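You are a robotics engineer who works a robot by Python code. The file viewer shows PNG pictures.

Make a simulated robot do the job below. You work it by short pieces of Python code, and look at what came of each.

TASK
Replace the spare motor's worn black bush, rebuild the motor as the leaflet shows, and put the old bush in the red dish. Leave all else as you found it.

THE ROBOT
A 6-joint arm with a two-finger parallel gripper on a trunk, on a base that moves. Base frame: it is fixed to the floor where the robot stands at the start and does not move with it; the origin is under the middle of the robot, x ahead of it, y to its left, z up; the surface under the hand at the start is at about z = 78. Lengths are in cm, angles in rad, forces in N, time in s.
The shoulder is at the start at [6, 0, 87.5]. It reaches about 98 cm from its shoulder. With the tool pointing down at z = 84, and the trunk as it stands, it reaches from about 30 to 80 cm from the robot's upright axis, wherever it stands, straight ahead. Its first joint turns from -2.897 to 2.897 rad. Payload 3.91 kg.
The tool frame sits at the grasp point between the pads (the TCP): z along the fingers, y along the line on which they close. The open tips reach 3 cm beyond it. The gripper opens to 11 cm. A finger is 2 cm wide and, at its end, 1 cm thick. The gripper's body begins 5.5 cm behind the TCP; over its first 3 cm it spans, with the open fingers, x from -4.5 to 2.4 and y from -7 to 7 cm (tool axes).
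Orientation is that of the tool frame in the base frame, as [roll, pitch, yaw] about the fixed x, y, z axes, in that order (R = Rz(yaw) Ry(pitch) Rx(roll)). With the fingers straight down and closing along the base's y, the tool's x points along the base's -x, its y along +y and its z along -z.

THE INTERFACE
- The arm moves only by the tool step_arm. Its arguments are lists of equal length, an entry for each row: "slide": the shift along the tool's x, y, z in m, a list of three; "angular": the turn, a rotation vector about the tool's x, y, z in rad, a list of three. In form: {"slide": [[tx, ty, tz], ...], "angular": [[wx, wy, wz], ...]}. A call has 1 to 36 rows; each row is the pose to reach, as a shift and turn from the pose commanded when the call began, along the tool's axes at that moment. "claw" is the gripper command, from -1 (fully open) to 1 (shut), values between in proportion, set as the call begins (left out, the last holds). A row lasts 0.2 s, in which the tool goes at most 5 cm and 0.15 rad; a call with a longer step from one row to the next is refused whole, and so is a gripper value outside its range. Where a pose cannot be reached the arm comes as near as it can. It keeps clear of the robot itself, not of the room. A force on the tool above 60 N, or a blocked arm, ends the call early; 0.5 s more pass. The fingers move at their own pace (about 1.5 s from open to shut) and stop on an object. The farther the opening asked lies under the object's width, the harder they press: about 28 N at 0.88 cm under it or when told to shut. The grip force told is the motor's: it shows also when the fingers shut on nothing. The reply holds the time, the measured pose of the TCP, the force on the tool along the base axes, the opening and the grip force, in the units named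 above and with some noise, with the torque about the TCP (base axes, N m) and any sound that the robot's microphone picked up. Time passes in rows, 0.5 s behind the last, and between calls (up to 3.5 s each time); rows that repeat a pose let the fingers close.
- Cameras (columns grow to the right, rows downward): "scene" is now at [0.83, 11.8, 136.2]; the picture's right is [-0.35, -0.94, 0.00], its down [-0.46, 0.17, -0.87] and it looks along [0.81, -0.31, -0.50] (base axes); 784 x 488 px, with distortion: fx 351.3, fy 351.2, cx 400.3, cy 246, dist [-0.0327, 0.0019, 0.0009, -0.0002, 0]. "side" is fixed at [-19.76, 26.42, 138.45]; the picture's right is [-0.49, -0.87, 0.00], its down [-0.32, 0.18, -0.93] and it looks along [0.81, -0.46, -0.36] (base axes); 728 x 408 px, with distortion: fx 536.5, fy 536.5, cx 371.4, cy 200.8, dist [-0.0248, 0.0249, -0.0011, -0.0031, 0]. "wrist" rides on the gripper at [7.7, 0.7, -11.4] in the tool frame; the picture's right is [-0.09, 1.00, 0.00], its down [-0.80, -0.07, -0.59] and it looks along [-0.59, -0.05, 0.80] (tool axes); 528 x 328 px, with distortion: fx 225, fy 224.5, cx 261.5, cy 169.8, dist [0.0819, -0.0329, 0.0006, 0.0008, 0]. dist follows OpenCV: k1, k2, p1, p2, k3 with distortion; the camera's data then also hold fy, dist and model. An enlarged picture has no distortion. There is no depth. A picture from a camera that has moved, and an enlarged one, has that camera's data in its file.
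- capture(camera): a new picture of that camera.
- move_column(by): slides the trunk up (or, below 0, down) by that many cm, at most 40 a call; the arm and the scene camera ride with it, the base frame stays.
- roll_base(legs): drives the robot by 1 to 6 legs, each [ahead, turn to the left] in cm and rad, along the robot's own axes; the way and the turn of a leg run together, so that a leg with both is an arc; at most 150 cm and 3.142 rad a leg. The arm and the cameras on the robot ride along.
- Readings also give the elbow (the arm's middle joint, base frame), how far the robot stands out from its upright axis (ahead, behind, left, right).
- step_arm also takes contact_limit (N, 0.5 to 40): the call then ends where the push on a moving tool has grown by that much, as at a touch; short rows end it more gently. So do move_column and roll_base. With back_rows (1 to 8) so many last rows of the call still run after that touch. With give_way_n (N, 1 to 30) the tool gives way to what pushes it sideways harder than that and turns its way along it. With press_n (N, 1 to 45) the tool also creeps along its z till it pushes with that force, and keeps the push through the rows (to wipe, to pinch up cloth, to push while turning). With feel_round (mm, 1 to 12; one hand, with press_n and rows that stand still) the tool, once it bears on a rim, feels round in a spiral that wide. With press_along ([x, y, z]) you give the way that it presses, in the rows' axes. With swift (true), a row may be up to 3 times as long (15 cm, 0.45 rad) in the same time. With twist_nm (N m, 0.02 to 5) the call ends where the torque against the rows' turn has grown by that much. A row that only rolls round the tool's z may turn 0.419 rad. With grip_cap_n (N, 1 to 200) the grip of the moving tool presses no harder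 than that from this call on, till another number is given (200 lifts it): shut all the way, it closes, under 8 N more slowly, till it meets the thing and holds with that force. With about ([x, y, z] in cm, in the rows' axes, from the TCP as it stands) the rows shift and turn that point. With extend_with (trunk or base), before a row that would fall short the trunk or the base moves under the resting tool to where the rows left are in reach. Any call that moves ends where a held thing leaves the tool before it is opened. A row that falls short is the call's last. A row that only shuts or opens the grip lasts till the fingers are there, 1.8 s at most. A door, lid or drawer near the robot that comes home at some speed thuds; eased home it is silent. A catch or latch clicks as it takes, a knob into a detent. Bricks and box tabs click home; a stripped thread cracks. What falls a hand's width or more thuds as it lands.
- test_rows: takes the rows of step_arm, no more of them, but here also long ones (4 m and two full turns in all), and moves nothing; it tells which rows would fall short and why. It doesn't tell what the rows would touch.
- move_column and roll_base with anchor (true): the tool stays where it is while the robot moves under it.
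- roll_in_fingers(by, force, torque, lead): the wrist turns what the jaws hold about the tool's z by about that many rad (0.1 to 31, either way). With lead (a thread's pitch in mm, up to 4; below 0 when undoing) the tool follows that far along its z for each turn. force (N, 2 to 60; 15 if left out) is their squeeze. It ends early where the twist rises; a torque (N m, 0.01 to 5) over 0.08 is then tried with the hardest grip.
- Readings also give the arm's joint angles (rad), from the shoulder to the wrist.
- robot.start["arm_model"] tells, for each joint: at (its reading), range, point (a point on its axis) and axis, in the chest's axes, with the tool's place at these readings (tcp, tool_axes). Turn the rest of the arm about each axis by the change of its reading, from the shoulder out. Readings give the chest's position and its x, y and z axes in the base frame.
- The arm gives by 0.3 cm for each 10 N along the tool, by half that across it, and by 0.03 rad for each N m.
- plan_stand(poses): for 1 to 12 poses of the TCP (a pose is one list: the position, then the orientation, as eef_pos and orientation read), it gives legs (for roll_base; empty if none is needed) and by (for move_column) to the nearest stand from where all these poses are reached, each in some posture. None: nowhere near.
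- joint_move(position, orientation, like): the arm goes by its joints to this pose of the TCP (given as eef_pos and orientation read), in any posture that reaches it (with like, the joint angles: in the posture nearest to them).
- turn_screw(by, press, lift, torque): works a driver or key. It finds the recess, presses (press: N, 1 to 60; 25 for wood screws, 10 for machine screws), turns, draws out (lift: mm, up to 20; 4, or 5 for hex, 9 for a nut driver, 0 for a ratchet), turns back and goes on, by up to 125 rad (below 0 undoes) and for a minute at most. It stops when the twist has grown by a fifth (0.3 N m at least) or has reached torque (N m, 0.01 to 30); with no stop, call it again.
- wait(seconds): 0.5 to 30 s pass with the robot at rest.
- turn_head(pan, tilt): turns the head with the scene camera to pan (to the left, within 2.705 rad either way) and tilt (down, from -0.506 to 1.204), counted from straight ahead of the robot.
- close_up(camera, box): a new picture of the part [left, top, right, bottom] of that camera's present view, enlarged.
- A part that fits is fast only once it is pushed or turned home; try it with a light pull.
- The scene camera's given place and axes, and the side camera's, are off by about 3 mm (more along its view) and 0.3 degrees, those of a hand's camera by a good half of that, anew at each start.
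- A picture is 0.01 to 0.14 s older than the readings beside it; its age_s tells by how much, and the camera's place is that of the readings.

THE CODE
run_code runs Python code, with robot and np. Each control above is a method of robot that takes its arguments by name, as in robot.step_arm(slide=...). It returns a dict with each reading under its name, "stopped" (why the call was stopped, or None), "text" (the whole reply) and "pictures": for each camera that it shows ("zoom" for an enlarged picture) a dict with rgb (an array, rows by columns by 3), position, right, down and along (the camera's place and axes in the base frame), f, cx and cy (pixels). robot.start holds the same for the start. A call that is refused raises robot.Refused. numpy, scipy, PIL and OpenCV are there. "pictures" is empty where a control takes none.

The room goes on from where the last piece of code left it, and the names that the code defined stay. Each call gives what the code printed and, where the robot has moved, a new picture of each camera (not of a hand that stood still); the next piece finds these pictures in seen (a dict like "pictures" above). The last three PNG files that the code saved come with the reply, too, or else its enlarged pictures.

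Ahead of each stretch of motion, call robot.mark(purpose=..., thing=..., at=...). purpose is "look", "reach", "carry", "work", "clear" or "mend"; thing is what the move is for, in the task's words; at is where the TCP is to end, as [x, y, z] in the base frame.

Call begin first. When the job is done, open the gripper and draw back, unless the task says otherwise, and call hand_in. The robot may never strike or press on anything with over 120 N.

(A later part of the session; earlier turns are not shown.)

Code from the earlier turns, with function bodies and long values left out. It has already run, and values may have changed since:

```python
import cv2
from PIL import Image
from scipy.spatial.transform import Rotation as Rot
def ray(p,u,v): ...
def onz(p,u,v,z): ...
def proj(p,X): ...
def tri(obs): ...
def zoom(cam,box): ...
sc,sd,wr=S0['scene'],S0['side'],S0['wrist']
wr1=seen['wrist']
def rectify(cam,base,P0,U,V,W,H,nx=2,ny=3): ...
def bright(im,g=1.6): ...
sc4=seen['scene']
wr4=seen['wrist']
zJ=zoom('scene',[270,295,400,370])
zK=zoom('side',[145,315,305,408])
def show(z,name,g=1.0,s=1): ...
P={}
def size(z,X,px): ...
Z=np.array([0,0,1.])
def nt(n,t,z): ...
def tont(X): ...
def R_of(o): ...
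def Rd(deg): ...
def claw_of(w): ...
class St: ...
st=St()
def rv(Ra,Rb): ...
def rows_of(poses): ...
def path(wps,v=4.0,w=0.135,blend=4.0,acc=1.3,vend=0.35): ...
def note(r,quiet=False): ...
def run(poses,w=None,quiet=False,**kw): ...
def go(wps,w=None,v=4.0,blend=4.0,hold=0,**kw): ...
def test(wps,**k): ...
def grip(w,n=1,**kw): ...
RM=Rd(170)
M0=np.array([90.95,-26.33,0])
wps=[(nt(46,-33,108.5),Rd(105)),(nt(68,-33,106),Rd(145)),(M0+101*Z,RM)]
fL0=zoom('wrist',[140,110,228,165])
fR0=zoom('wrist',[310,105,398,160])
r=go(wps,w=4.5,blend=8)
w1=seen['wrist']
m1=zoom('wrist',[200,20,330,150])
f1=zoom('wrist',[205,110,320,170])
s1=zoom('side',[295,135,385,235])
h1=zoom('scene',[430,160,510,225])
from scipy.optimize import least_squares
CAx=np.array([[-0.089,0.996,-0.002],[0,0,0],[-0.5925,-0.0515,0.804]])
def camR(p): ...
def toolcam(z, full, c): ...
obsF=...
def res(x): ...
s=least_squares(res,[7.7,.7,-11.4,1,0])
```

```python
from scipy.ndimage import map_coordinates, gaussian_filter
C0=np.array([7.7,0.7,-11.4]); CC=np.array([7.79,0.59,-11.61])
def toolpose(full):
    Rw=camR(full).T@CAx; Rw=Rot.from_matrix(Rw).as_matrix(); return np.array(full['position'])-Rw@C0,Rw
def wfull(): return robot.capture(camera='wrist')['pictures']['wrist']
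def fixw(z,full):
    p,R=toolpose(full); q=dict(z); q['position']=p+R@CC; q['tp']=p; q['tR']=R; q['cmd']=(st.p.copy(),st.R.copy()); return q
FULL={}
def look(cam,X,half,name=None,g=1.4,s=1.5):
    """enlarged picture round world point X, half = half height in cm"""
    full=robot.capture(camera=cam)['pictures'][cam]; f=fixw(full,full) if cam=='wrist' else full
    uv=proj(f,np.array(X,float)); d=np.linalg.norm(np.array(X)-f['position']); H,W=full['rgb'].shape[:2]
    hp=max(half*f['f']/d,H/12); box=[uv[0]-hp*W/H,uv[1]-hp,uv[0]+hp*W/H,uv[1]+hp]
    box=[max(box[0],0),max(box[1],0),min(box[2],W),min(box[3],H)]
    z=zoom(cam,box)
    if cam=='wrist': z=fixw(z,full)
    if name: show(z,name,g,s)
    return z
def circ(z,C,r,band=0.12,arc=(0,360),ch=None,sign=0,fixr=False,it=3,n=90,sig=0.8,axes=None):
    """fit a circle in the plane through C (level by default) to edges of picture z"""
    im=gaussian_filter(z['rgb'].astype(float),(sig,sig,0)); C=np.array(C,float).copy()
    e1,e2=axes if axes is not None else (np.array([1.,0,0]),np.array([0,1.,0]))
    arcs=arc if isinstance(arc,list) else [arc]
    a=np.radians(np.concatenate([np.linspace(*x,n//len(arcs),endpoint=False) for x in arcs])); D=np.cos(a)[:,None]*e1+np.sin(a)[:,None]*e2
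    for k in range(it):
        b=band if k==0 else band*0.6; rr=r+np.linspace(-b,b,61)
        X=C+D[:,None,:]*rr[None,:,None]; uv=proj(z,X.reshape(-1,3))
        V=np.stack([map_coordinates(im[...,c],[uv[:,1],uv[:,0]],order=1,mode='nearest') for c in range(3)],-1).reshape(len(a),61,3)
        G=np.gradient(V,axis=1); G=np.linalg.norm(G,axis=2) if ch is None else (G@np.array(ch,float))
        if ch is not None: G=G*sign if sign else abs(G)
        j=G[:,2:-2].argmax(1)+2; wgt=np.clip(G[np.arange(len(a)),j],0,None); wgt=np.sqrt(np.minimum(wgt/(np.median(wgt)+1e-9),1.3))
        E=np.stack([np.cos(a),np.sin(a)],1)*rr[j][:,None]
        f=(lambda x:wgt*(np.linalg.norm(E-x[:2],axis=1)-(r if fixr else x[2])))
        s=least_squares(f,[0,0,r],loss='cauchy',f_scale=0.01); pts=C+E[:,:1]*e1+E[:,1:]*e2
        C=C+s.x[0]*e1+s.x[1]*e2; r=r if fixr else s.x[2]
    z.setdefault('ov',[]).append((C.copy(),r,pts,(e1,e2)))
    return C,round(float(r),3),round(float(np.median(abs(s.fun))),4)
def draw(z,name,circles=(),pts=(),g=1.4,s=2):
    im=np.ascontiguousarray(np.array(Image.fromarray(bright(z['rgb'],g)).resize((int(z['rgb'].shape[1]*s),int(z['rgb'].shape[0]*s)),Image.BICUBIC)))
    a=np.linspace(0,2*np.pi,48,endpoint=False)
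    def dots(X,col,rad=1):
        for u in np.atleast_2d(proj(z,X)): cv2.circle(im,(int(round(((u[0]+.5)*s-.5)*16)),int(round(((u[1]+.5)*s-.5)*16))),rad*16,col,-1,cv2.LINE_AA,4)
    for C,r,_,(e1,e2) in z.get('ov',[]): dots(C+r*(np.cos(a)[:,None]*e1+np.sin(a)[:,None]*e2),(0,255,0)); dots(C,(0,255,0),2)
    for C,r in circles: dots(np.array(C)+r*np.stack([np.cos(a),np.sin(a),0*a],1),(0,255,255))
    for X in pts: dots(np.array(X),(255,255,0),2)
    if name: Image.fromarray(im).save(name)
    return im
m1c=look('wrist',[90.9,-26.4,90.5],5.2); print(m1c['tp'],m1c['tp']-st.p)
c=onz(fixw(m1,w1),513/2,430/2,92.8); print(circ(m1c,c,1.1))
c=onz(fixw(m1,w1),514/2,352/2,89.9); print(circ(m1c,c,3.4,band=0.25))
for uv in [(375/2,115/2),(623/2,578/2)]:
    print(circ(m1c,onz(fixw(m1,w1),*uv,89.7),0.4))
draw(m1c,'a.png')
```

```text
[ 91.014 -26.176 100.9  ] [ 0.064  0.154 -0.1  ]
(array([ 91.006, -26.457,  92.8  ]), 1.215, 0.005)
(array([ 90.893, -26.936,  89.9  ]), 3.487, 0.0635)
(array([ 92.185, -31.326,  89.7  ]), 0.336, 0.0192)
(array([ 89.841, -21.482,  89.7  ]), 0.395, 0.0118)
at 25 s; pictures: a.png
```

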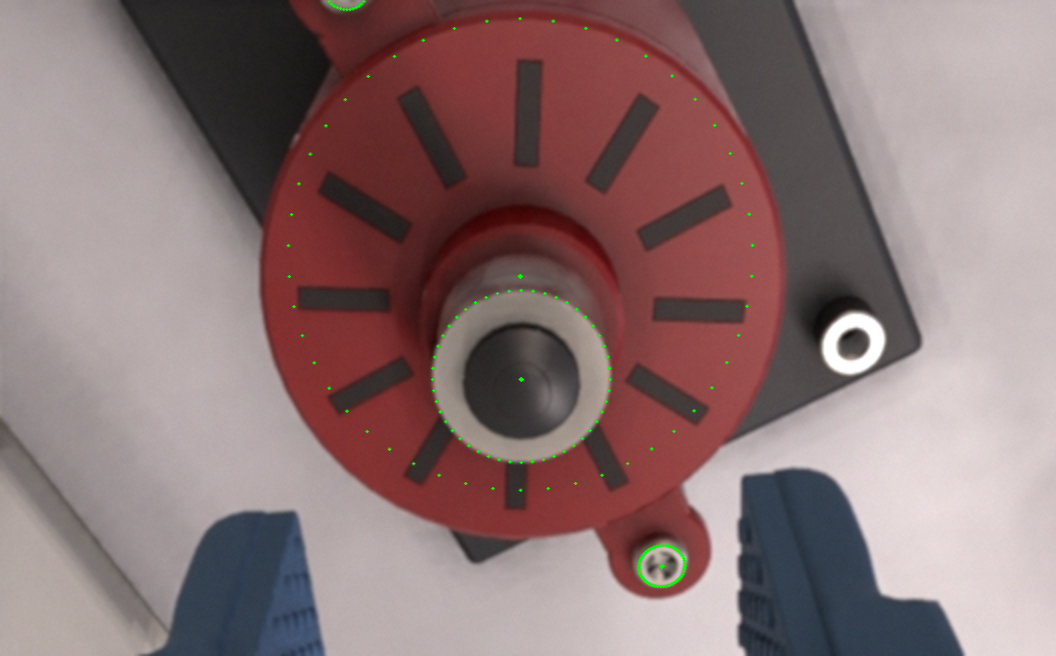

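```python
m1=fixw(m1,w1)
r=go([([90.94,-26.56,98.5],RM),([90.94,-26.56,94.4],RM,2.0)])
m2=look('wrist',[91,-26.4,90.5],6.2); print(m2['tp'],m2['tp']-st.p,rv(st.R,m2['tR']))
print(circ(m2,[91.0,-26.42,92.8],1.2))
draw(m2,'a.png')
s2=look('side',[91,-26.4,91.5],4);h2=look('scene',[91,-26.4,91.5],4)
def stack(zs_,name,g=1.4):
    W=min(z['rgb'].shape[1] for z in zs_); Image.fromarray(bright(np.vstack([z['rgb'][:,:W] for z in zs_]),g)).save(name)
stack([s2,h2],'b.png')
```

```text
t 26.2 pos [ 91.03 -26.57  94.45] err [ 0.09 -0.01  0.05] rot [ 0.002 -0.002 -0.002] F [-0.1, -0.5, 0.4] M [-0.01, -0.02, 0.03] w 4.52 g 0.1 joints allow a turn about the tool's z of: [4.538, -1.396]
[ 90.957 -26.415  94.347] [ 0.017  0.145 -0.053] [ 0.005 -0.     0.001]
(array([ 90.824, -26.457,  92.8  ]), 1.214, 0.0069)
at 26 s; pictures: scene, wrist, side, a.png, b.png
```

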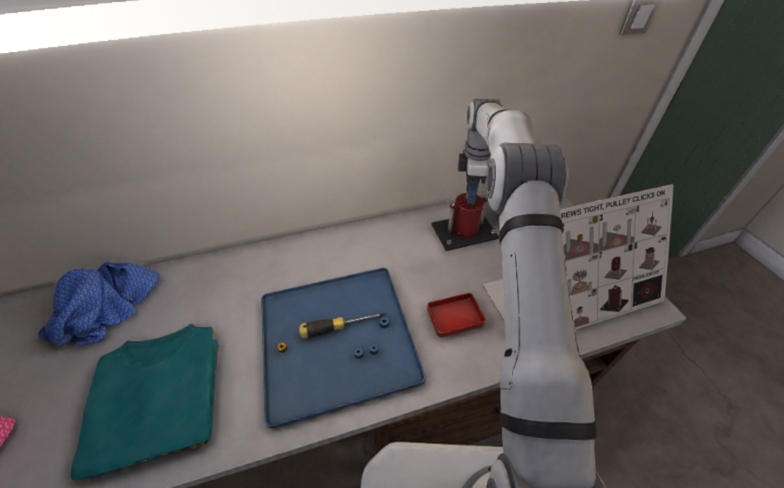

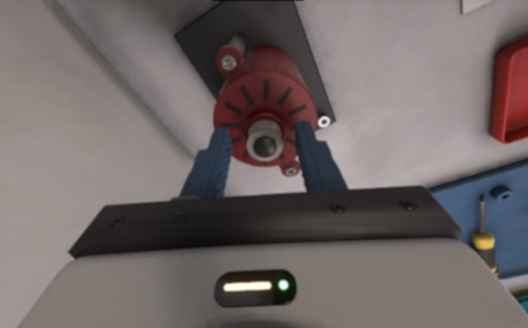

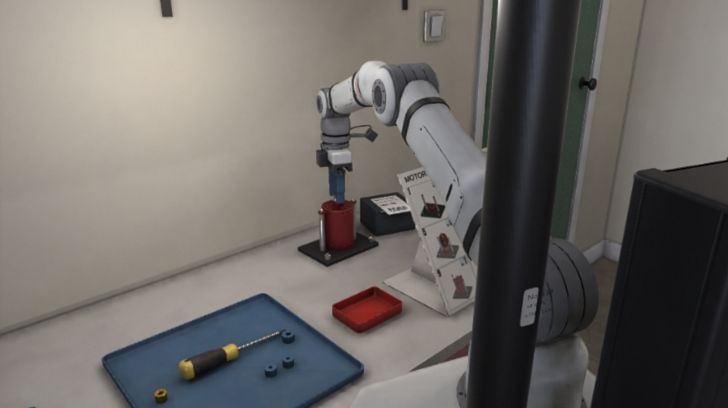

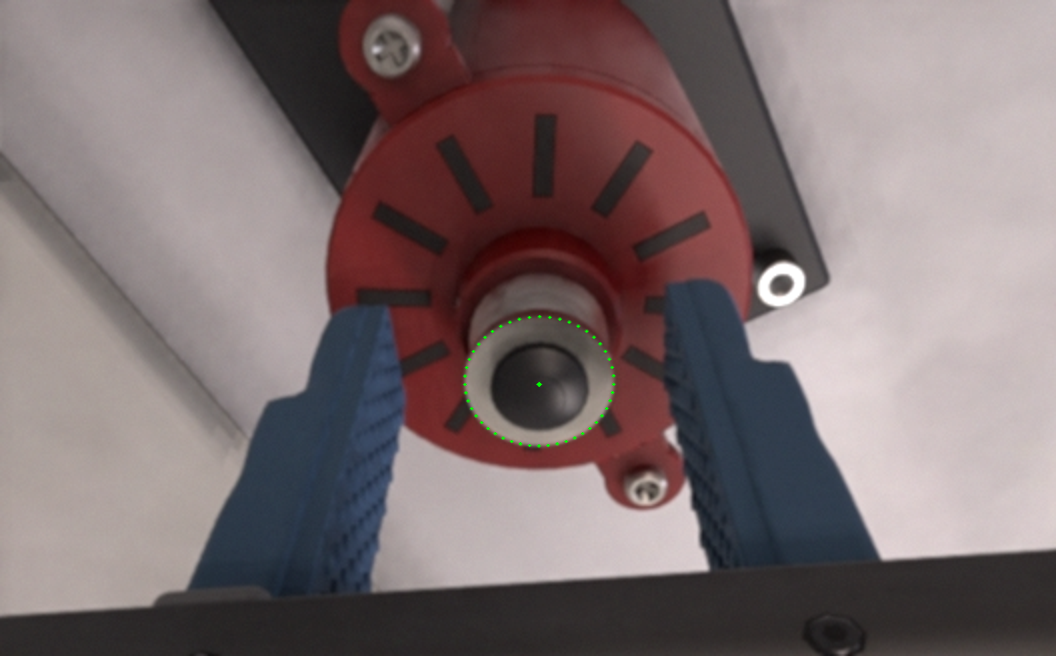

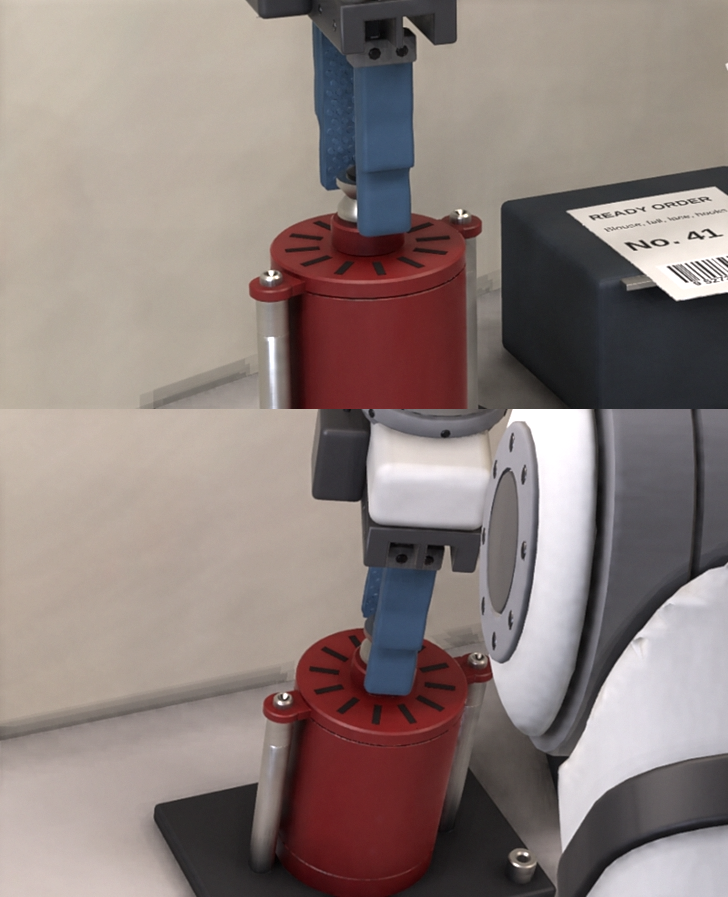

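```python
def cmdcam(z,pose=None):
    p,R=pose if pose is not None else z['cmd']; q={k:v for k,v in z.items() if k!='ov'}
    q['position']=p+R@CC; q['right'],q['down'],q['along']=R@CAx[0],R@CAx[1],R@CAx[2]; return q
a1=cmdcam(m1c,(M0+101*Z,RM)); a1b=cmdcam(m1,(M0+101*Z,RM)); a2=cmdcam(m2)
u1=proj(m1c,m1c['ov'][0][0]);u2=proj(m2,m2['ov'][0][0])
X,e=tri([(a1,*u1),(a2,*u2)]);print('pulley',X,e,st.R.T@(X-st.p),onz(a1,*u1,92.85),onz(a2,*u2,92.85))
print('R',tri([(a1b,375/2,115/2),(a2,391/2,46/2)]),'L',tri([(a1b,623/2,578/2),(a2,647/2,487/2)]),'bolt',tri([(a1b,774/2,403/2),(a2,780/2,283/2)]))
```

```text
pulley [ 90.871 -26.539  92.725] [0.055, 0.055] [-0.009  0.072  1.675] [ 90.913 -26.595  92.85 ] [ 90.8  -26.6   92.85]
R (array([ 92.117, -31.416,  88.87 ]), [0.04, 0.04]) L (array([ 89.662, -21.605,  89.655]), [0.069, 0.069]) bolt (array([ 84.785, -20.959,  80.501]), [0.048, 0.048])
at 26 s; pictures: none, as the robot has not moved
```

```python
robot.mark(purpose='work',thing='pulley',at=[90.85,-26.55,98])
PUL=np.array([90.85,-26.55,94.4])
r=run([(PUL,RM)]*5,w=0)
m3=look('wrist',[91,-26.4,90.5],6.2)
r=go([(PUL+0.8*Z,RM,0.3),(PUL+4.0*Z,RM,1.0)],blend=0)
m4=look('wrist',[91,-26.4,91.5],6.2,'a.png',s=2)
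s2=look('side',[91,-26.4,92.5],4);h2=look('scene',[91,-26.4,92.5],4);stack([s2,h2],'b.png')
```

```text
t 27.8 pos [ 90.73 -26.49  94.33] err [-0.12  0.06 -0.07] rot [ 0.001 -0.004 -0.002] F [0.6, -0.5, -0.7] M [-0.01, -0.11, 0.02] w 2.26 g 27.9 mean force: [0.36, -0.08, -0.06] joints allow a turn about the tool's z of: [4.538, -1.396]
t 29.7 pos [ 91.04 -26.46  98.34] err [ 0.19  0.09 -0.06] rot [ 0.002 -0.002 -0.002] F [-0.2, -0.3, 0.5] M [-0.01, 0.01, 0.02] w 2.26 g 28.8 joints allow a turn about the tool's z of: [4.538, -1.396] heard: pop
at 30 s; pictures: scene, wrist, side, a.png, b.png
```

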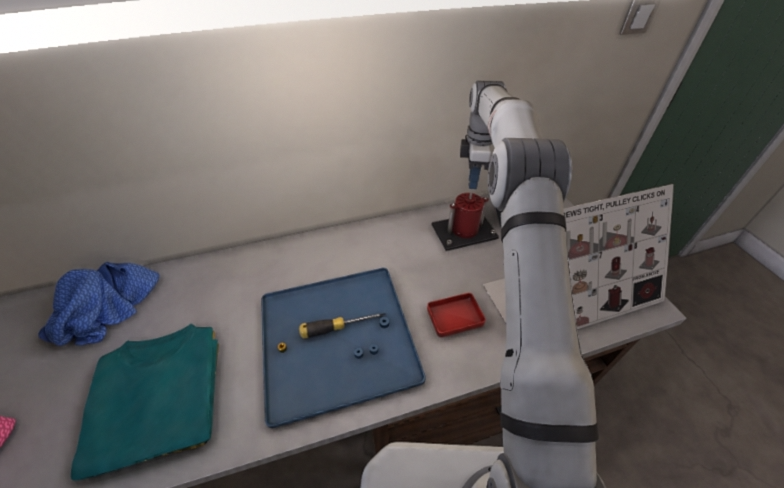

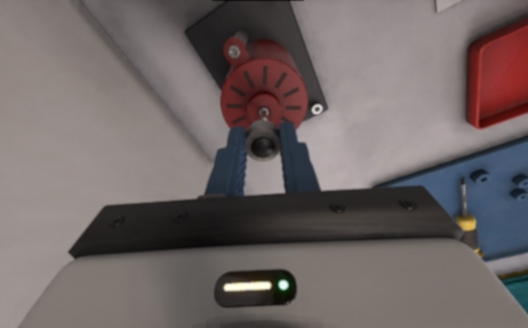

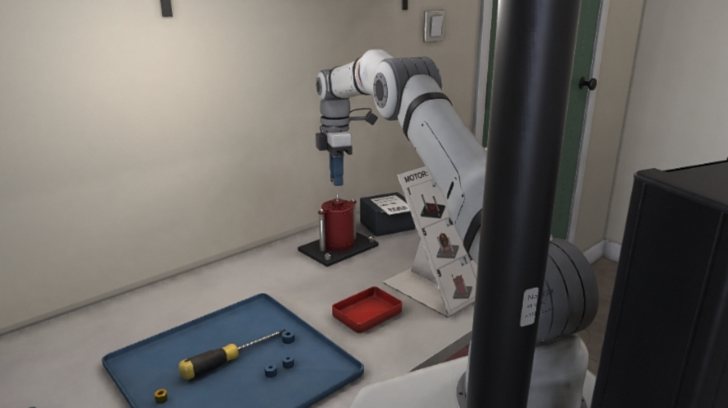

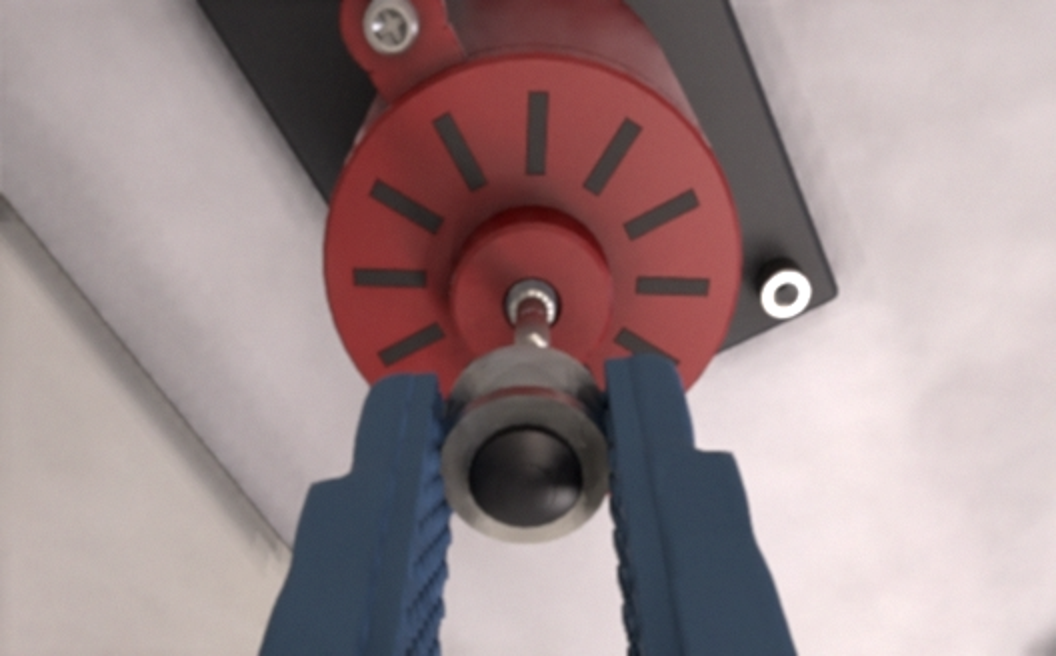

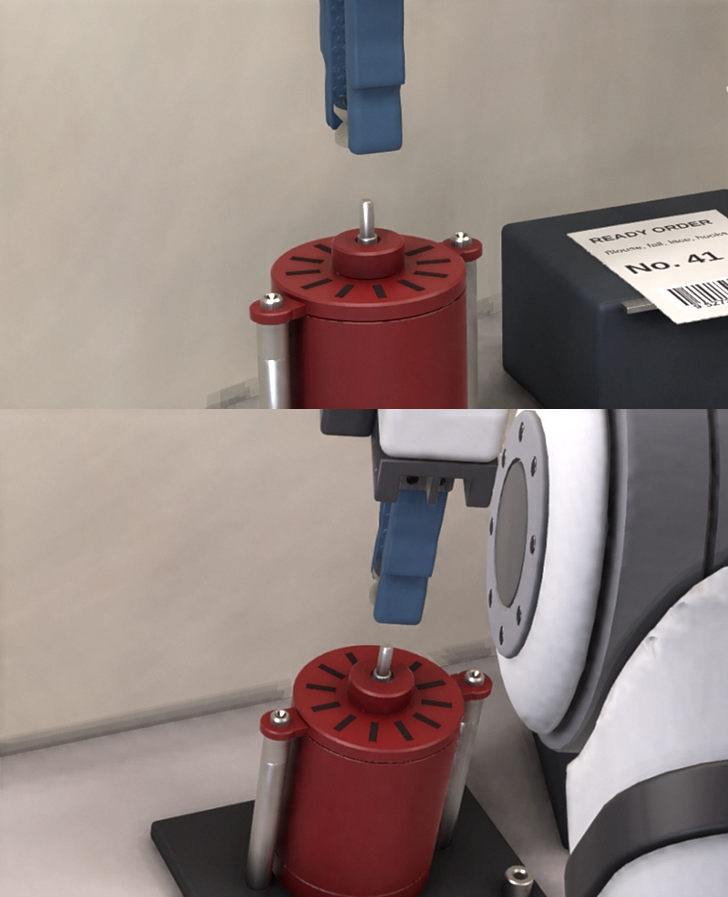

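```python
def tcam(z):
    q={k:v for k,v in z.items() if k!='ov'}; q['position']=CC; q['right'],q['down'],q['along']=CAx; return q
def intool(z,u,v,zt): return onz(tcam(z),u,v,zt)
print('shaft base in tool',intool(m4,532/2,305/2,98.3-91.0))
for m in (m2,m3,m4):
    print('pulley',circ(tcam(m),[0,0.05,1.6],1.2,band=0.2))
for a,b in [((425,382),(363,366)),((387,268),(265,294)),((262,295),(103,357)),((266,427),None)]:
    print(tont(onz(sc4,*a,79.3)), tont(tri([(sc4,*a),(sd,*b)])[0]) if b else '')
for k in P: print(k,tont(P[k]))
print('dish',[tont(onz(sc4,*a,80)) for a in [(428,303),(472,293),(486,322),(436,334)]])
```

```text
shaft base in tool [0.144 0.153 7.3  ]
pulley (array([0.038, 0.132, 1.6  ]), 1.223, 0.0088)
pulley (array([ 0.021, -0.012,  1.6  ]), 1.232, 0.0163)
pulley (array([0.079, 0.004, 1.6  ]), 1.267, 0.0169)
[ 41.81 -19.71  79.3 ] [ 41.728 -19.522  79.821]
[ 74.395 -20.945  79.3  ] [ 74.602 -21.128  78.858]
[75.424 11.868 79.3  ] [74.768 11.579 79.8  ]
[42.75  12.656 79.3  ] 
h3 [ 58.258 -15.687  79.938]
h2 [ 52.372 -11.532  79.93 ]
h1 [52.664 -8.117 79.641]
bush [59.196  8.041 79.695]
tip [ 60.536 -16.718  79.129]
neck [60.819 -6.615 79.809]
hole [61.568  2.27  81.482]
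top [ 81.896 -47.659  93.106]
scrL [ 82.011 -42.71   89.872]
scrR [ 81.93  -52.766  89.919]
boltL [ 77.573 -40.724  80.288]
boltR [ 77.593 -54.967  80.022]
dish [array([ 59.864, -27.222,  80.   ]), array([ 59.3  , -38.879,  80.   ]), array([ 50.605, -38.317,  80.   ]), array([ 51.281, -25.908,  80.   ])]
at 30 s; pictures: none, as the robot has not moved
```

```python
RT=Rd(180)
pp=nt(46.5,-15,0)
robot.mark(purpose='carry',thing='pulley',at=list(pp+81.6*Z))
r=go([(nt(71,-32,98.5),Rd(174)),(pp+88*Z,RT),(pp+82.8*Z,RT,2.0)],blend=8)
t1=look('wrist',pp+79*Z,9,'a.png',s=2)
r=go([(pp+80.8*Z,RT,0.25)],contact_limit=3)
s2=look('side',pp+80*Z,3);h2=look('scene',pp+80*Z,4);stack([s2,h2],'b.png')
```

```text
t 33.7 pos [48.65 -3.17 82.92] err [-0.1    0.103  0.12 ] rot [ 0.001  0.004 -0.002] F [0.6, 0.3, -0.6] M [0.0, -0.03, -0.01] w 2.26 g 28.1 joints allow a turn about the tool's z of: [4.189, -1.92]
t 35.7 pos [48.71 -3.17 81.54] err [0. 0. 0.] rot [0. 0. 0.] F [-0.2, 0.0, 1.9] M [-0.01, -0.02, -0.03] w 2.26 g 27.6 joints allow a turn about the tool's z of: [4.189, -1.92] stopped in row 7: the force on the tool changed by as much as was asked; the commanded pose now lies on the row's line, as far along as the tool got
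STOPPED stopped in row 7: the force on the tool changed by as much as was asked; the commanded pose now lies on the row's line, as far along as the tool got
at 36 s; pictures: scene, wrist, side, a.png, b.png
```

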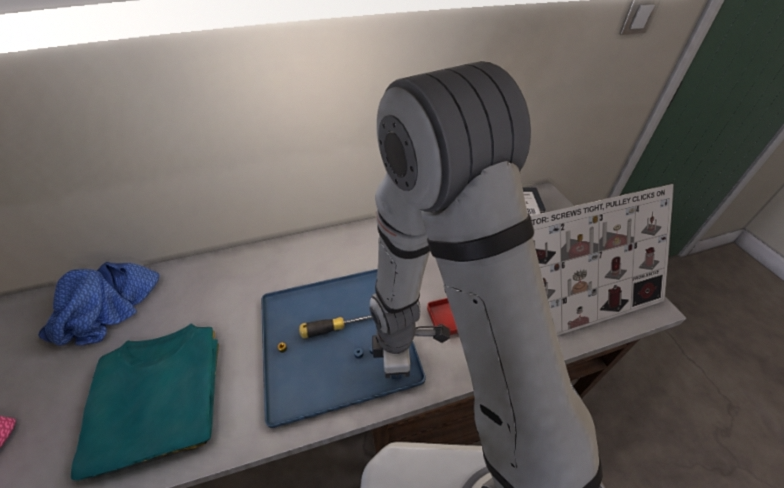

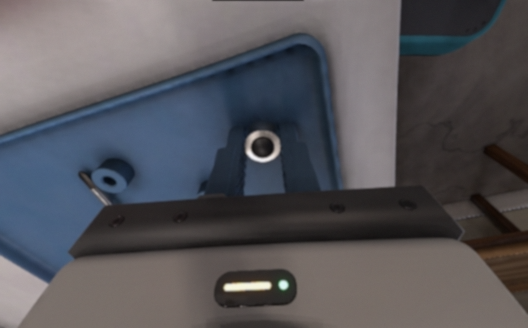

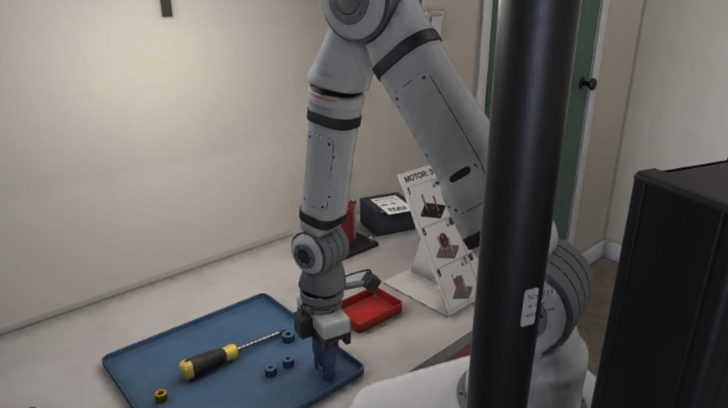

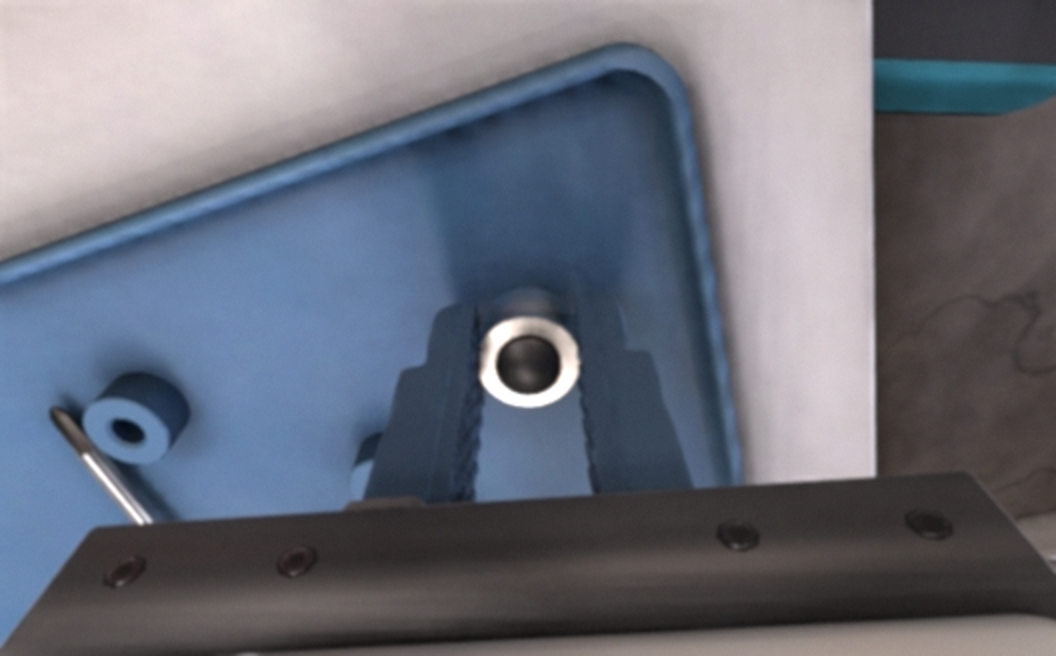

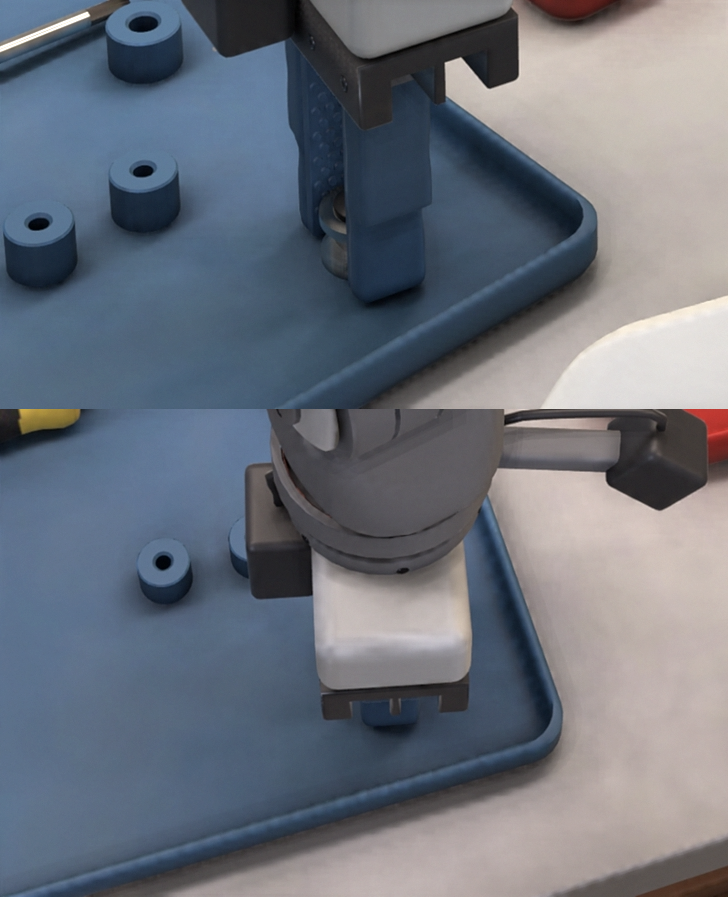

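```python
st.p=pp+81.54*Z; st.R=RT.copy(); PUL_T=(st.p.copy(),RT.copy())
def run(poses,w=None,quiet=False,**kw):
    r=None
    for i in range(0,len(poses),36):
        ch=poses[i:i+36]; s,a=rows_of(ch)
        if w is not None: kw['claw']=claw_of(w)
        r=robot.step_arm(slide=s,angular=a,**kw)
        if r['stopped']:
            mp=np.array(r['eef_pos'],float); mR=R_of(r['orientation'])
            if "row's line" in r['text']:
                allp=[(st.p,st.R)]+list(ch); best=None
                for (pa,Ra),(pb,Rb) in zip(allp[:-1],allp[1:]):
                    for f in np.linspace(0,1,21):
                        p=pa+f*(pb-pa); R=Ra@Rot.from_rotvec(f*rv(Ra,Rb)).as_matrix()
                        c=np.linalg.norm(p-mp)+10*np.linalg.norm(rv(R,mR))
                        if best is None or c<best[0]: best=(c,p,R)
                st.p,st.R=best[1],best[2]
            else: st.p,st.R=mp,mR
            note(r); print('cmd now',st.p); return r
        st.p,st.R=ch[-1][0].copy(),ch[-1][1].copy(); note(r,quiet)
    return r
def Rtilt(psi,alpha):
    a=np.radians(psi);y=np.array([np.cos(a),np.sin(a),0]);d=np.array([-np.sin(a),np.cos(a),0]);al=np.radians(alpha)
    z=d*np.cos(al)-Z*np.sin(al); return np.stack([np.cross(y,z),y,z],1)
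RD=Rtilt(191.7,33); dD=np.array([np.cos(np.radians(-78.3)),np.sin(np.radians(-78.3)),0])
G=np.array([60.6,8.33,0])-dD*7.0+80.05*Z; print(G,tont(G))
TG=G-1.7*RD[:,2]
wps=[(st.p+6*Z,RT),(TG+6.5*Z,RD)]
test(wps+[(TG,RD)])
robot.mark(purpose='clear',thing='pulley',at=list(st.p+6*Z))
r=grip(4.0,n=1)
pv=look('wrist',pp+79*Z,5); print('pulley in tool',circ(tcam(pv),[0.05,0,1.6],1.2,band=0.2))
robot.mark(purpose='reach',thing='screwdriver',at=list(TG))
r=go(wps,w=5.6)
d1=look('wrist',G+dD*6,10,'a.png',s=2)
s2=look('side',G+2*Z,8);h2=look('scene',G+2*Z,8);stack([s2,h2],'b.png')
```

```text
[59.18  15.185 80.05 ] [61.096  0.377 80.05 ]
14 every row is in reach
t 36.4 pos [48.72 -3.17 81.51] err [-0.03   0.103 -0.03 ] rot [ 0.001  0.003 -0.002] F [-0.4, 0.0, -0.1] M [-0.01, -0.01, 0.01] w 3.95 g 0.0 mean force: [-0.26, 0.26, 0.37] joints allow a turn about the tool's z of: [4.189, -1.92]
pulley in tool (array([-0.003, -0.018,  1.6  ]), 1.226, 0.0041)
t 39.2 pos [58.99 16.75 87.56] err [0.099 0.169 0.084] rot [-0.003 -0.003 -0.005] F [-0.2, 0.6, 0.2] M [0.03, 0.01, -0.03] w 5.56 g 0.2 joints allow a turn about the tool's z of: [3.491, -2.443]
at 39 s; pictures: scene, wrist, side, a.png, b.png
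```

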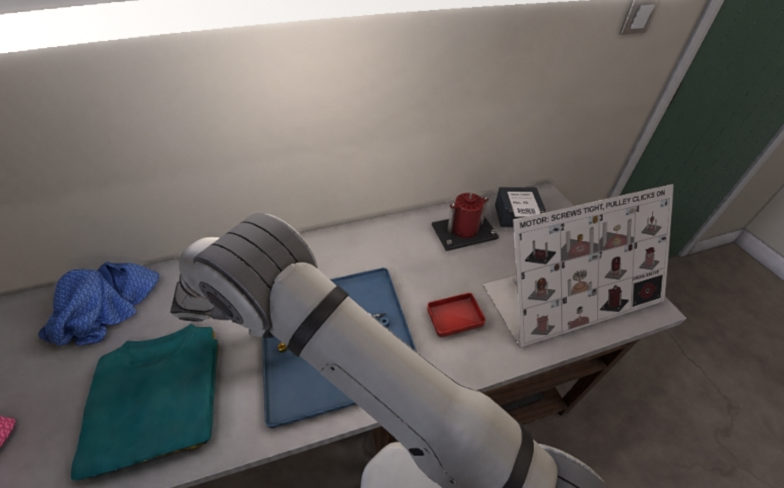

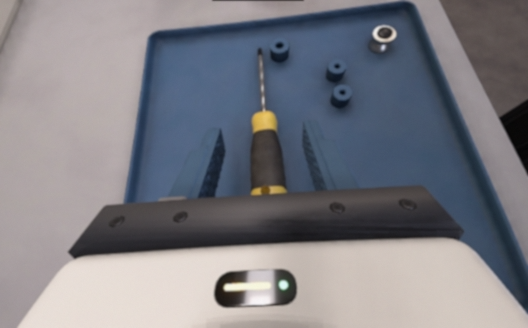

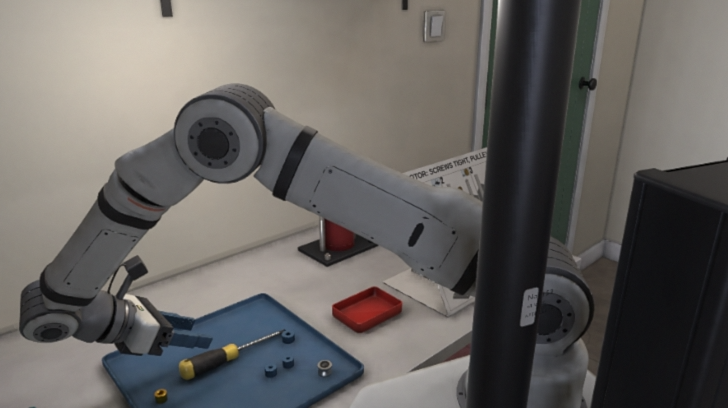

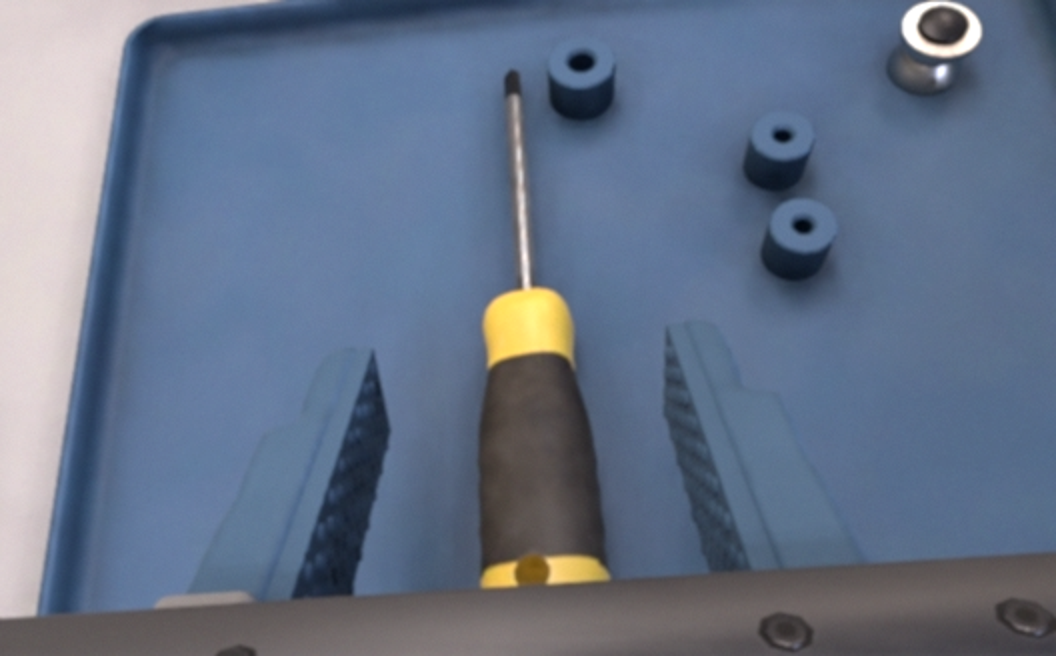

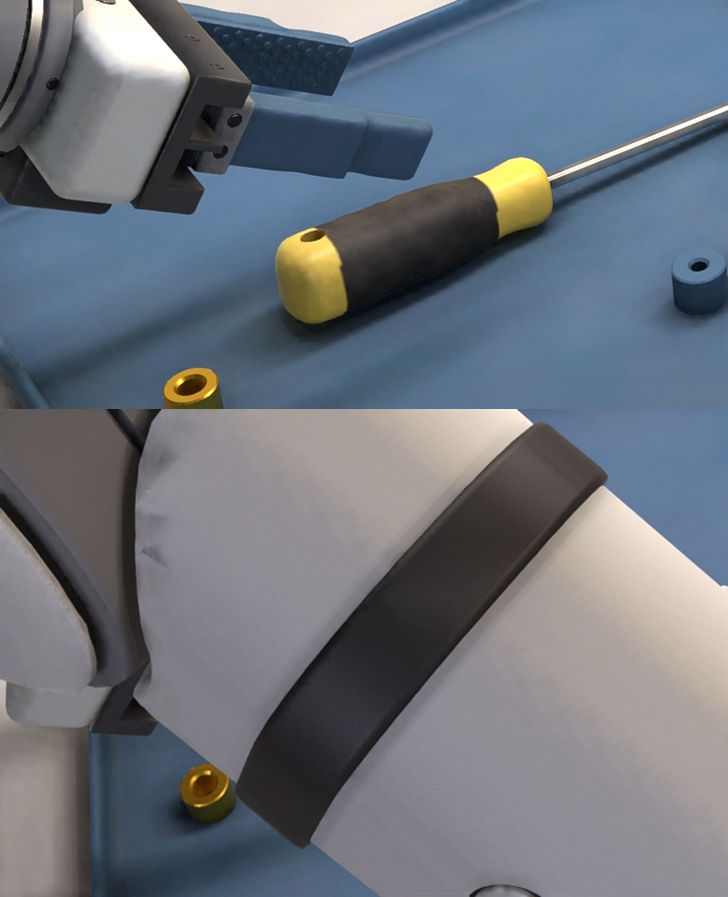

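```python
D1=cmdcam(d1); T1=cmdcam(t1)
for n,o in {'h3':[(D1,581/2,62/2),(T1,127/2,430/2)],'tip':[(D1,512/2,70/2),(T1,54/2,408/2)]}.items(): print(n,tri(o))
print('h3',tri([(D1,581/2,62/2),(zK,639,81)]),'h2',tri([(D1,783/2,134/2),(zK,639,189)]),'h1',tri([(D1,803/2,225/2),(zK,563,228)]))
print('tip',tri([(D1,512/2,70/2),(zJ,701,129)]),'hole',tri([(D1,532/2,570/2),(zK,197,200)]))
for v,ul,ur in [(320,484,573),(360,487,576),(400,481,587),(460,478,598),(520,480,602),(575,482,609)]:
    a,b=onz(D1,ul/2,v/2,80.0),onz(D1,ur/2,v/2,80.0); c=(a+b)/2
    print(v,'width',abs((b-a)@RD[:,1]).round(2),'along',((c-G)@dD).round(2),'lat',((c-G)@RD[:,1]).round(2))
for z in (79.1,79.4,79.8): c=onz(D1,512/2,70/2,z);print('tip',z,(c-G)@dD,(c-G)@RD[:,1])
# profile from the head view
for u,va,vb in [(200,187,274),(226,184,275),(280,173,265),(330,164,250),(360,162,238),(390,160,227),(430,151,222)]:
    a,b=onz(zJ,u-(vb-va)*0.07,va,80),onz(zJ,u+(vb-va)*0.07,vb,80);print(u,(((a+b)/2-G)@dD).round(2),size(zJ,G,vb-va).round(2))
print('butt',(onz(zJ,181,234,80.1)-G)@dD)
```

```text
h3 (array([60.223, -1.35 , 79.867]), [0.055, 0.055])
tip (array([62.707, -1.744, 79.021]), [0.031, 0.031])
h3 (array([60.131, -1.088, 79.983]), [0.058, 0.058]) h2 (array([53.41 ,  1.498, 79.977]), [0.083, 0.083]) h1 (array([52.673,  4.886, 79.926]), [0.076, 0.076])
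tip (array([62.672, -1.489, 79.276]), [0.063, 0.063]) hole (array([59.026, 17.014, 81.555]), [0.101, 0.101])
320 width 2.61 along 6.3 lat 0.04
360 width 2.56 along 4.96 lat 0.06
400 width 2.99 along 3.66 lat 0.05
460 width 3.29 along 1.82 lat 0.06
520 width 3.25 along 0.07 lat 0.03
575 width 3.3 along -1.45 lat 0.06
tip 79.1 17.16872291676432 0.0038024932778611825
tip 79.4 16.82836522396828 0.01208508689908371
tip 79.8 16.37455496690692 0.023128545060711315
200 -2.73 3.36
226 -1.76 3.52
280 0.29 3.56
330 2.22 3.32
360 3.38 2.94
390 4.55 2.59
430 6.11 2.74
butt -3.4344063424968967
at 39 s; pictures: none, as the robot has not moved
```

```python
GX=G+0.3*dD+0.04*RD[:,1]; GX[2]=79.95
TG=GX-1.85*RD[:,2]; print(TG)
r=go([(TG+2*Z,RD),(TG,RD,1.0)],contact_limit=6)
d2=look('wrist',G+dD*5,9)
s2=look('side',G+1*Z,4)
r=grip(0,n=1)
d3=look('wrist',G+dD*5,9,'a.png',s=2)
s3=look('side',G+1*Z,4);stack([s2,s3],'b.png')
```

```text
[58.888 16.402 80.958]
t 42.2 pos [58.85 16.44 80.99] err [-0.038  0.038  0.032] rot [-0.002 -0.003 -0.001] F [0.0, -0.2, -0.2] M [-0.02, -0.01, 0.0] w 5.56 g 0.0 joints allow a turn about the tool's z of: [3.316, -2.443]
t 43.2 pos [58.88 16.45 81.02] err [-0.008  0.048  0.062] rot [ 0.001 -0.002 -0.001] F [-0.6, -0.6, 0.5] M [0.06, -0.02, 0.01] w 3.27 g 27.4 mean force: [-0.03, 0.02, 0.09] joints allow a turn about the tool's z of: [3.316, -2.443]
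at 43 s; pictures: scene, wrist, side, a.png, b.png
```

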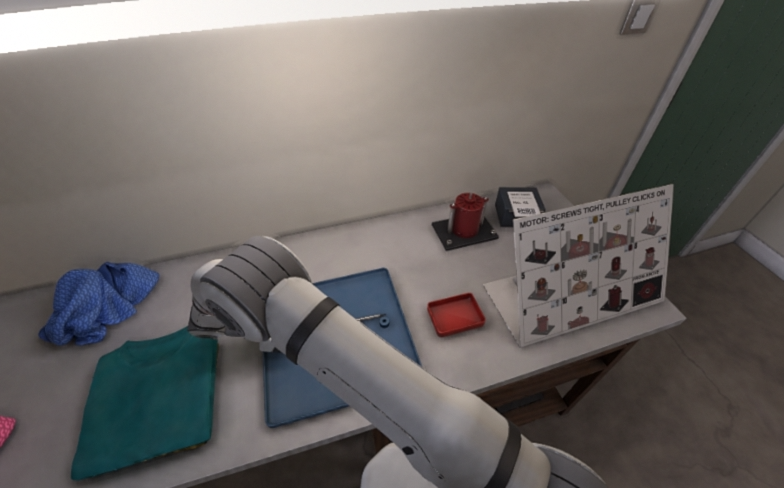

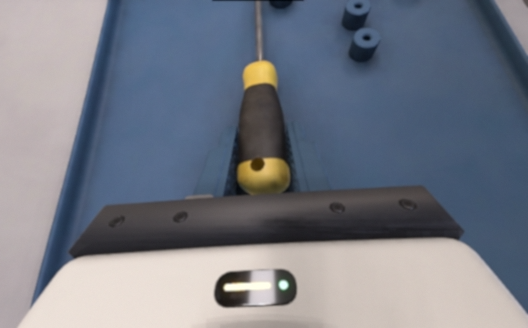

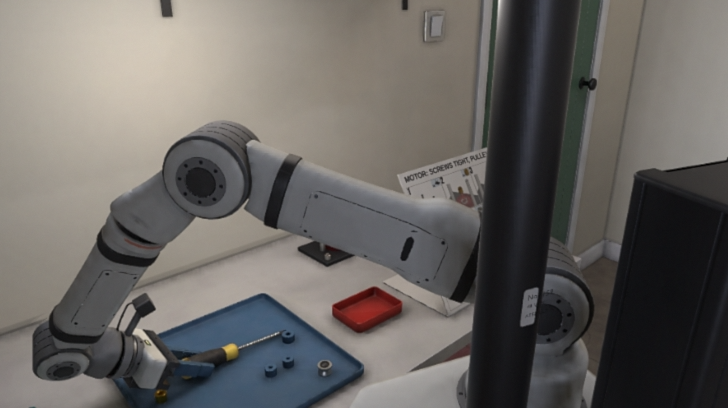

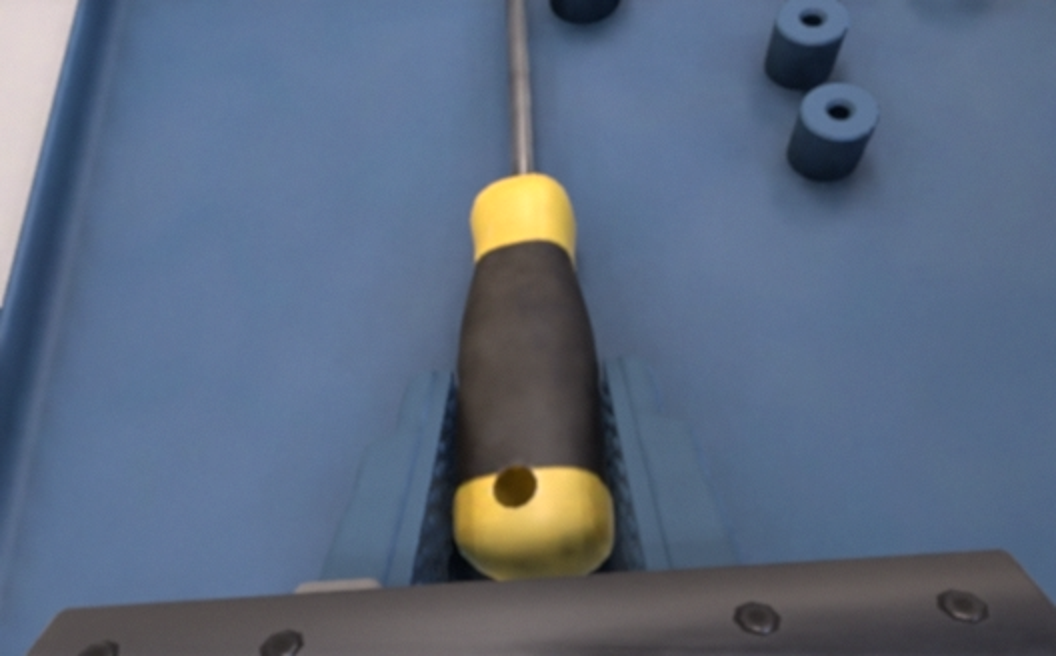

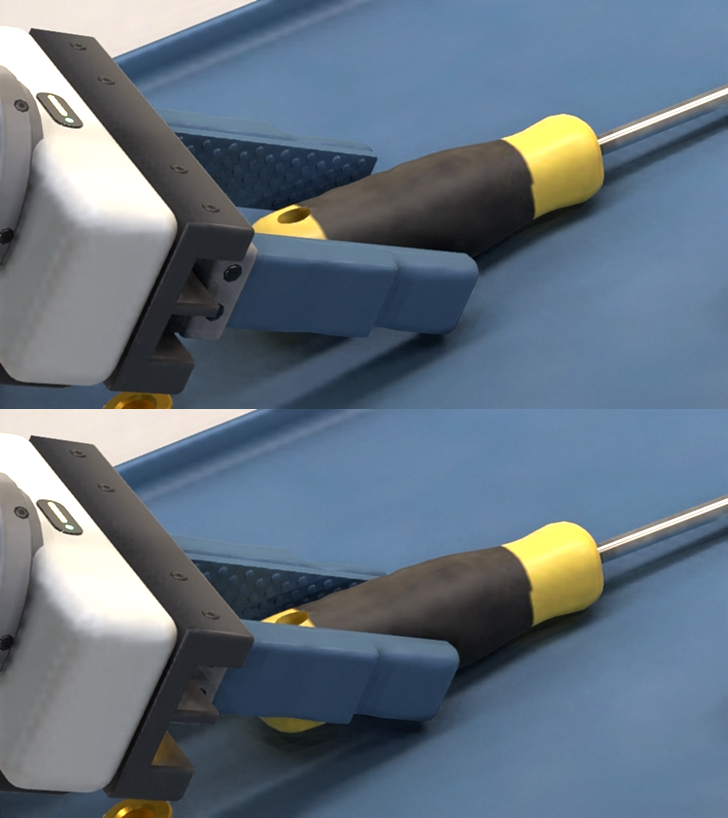

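```python
DRV_PICK=(st.p.copy(),st.R.copy())
tipw=np.array([62.68,-1.58,79.17]); tipT=st.R.T@(tipw-st.p); axT=st.R.T@(tipw-GX); axT/=np.linalg.norm(axT)
print(tipT,axT,np.degrees(np.arctan2(axT[0],axT[2])))
def about(pt,keys,n=8):
    """poses for which the tool point pt runs through keys [(world place,R)]"""
    ks=[(st.p+st.R@pt,st.R)]+keys; out=[]
    for (a,Ra),(b,Rb) in zip([k[:2] for k in ks[:-1]],[k[:2] for k in ks[1:]]):
        w=rv(Ra,Rb); m=max(1,int(np.linalg.norm(w)/0.1))
        for f in np.arange(1,m+1)/m:
            R=Ra@Rot.from_rotvec(f*w).as_matrix(); out.append((a+f*(b-a)-R@pt,R))
    return out
H3=np.array([60.17,-1.2,79.93]); H2=np.array([53.45,1.45,79.97]); H1=np.array([52.72,4.85,79.97])
beta=np.degrees(np.arctan2(axT[0],axT[2])); RV=Rtilt(191.7,90+beta); print(RV@axT)
wps=about(tipT,[(tipw+3.5*Z,RD),(H3+2.5*Z,RV),(H3+0.9*Z,RV)])
test(wps)
robot.mark(purpose='carry',thing='screwdriver',at=list(wps[-1][0]))
r=go(wps,blend=1.5)
s2=look('side',H3+1*Z,2.5);h2=look('scene',H3+1*Z,2.5);stack([s2,h2],'b.png')
```

```text
[ 8.51  -0.067 16.386] [ 0.505 -0.004  0.863] 30.34583305140538
[ 0.004  0.001 -1.   ]
16 every row is in reach
t 46.8 pos [60.25 -2.03 99.27] err [-0.044  0.099 -0.   ] rot [ 0.003 -0.002  0.   ] F [0.2, 0.1, -0.8] M [-0.02, 0.02, -0.03] w 3.27 g 27.7 joints allow a turn about the tool's z of: [5.061, -0.873]
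at 47 s; pictures: scene, wrist, side, b.png
```

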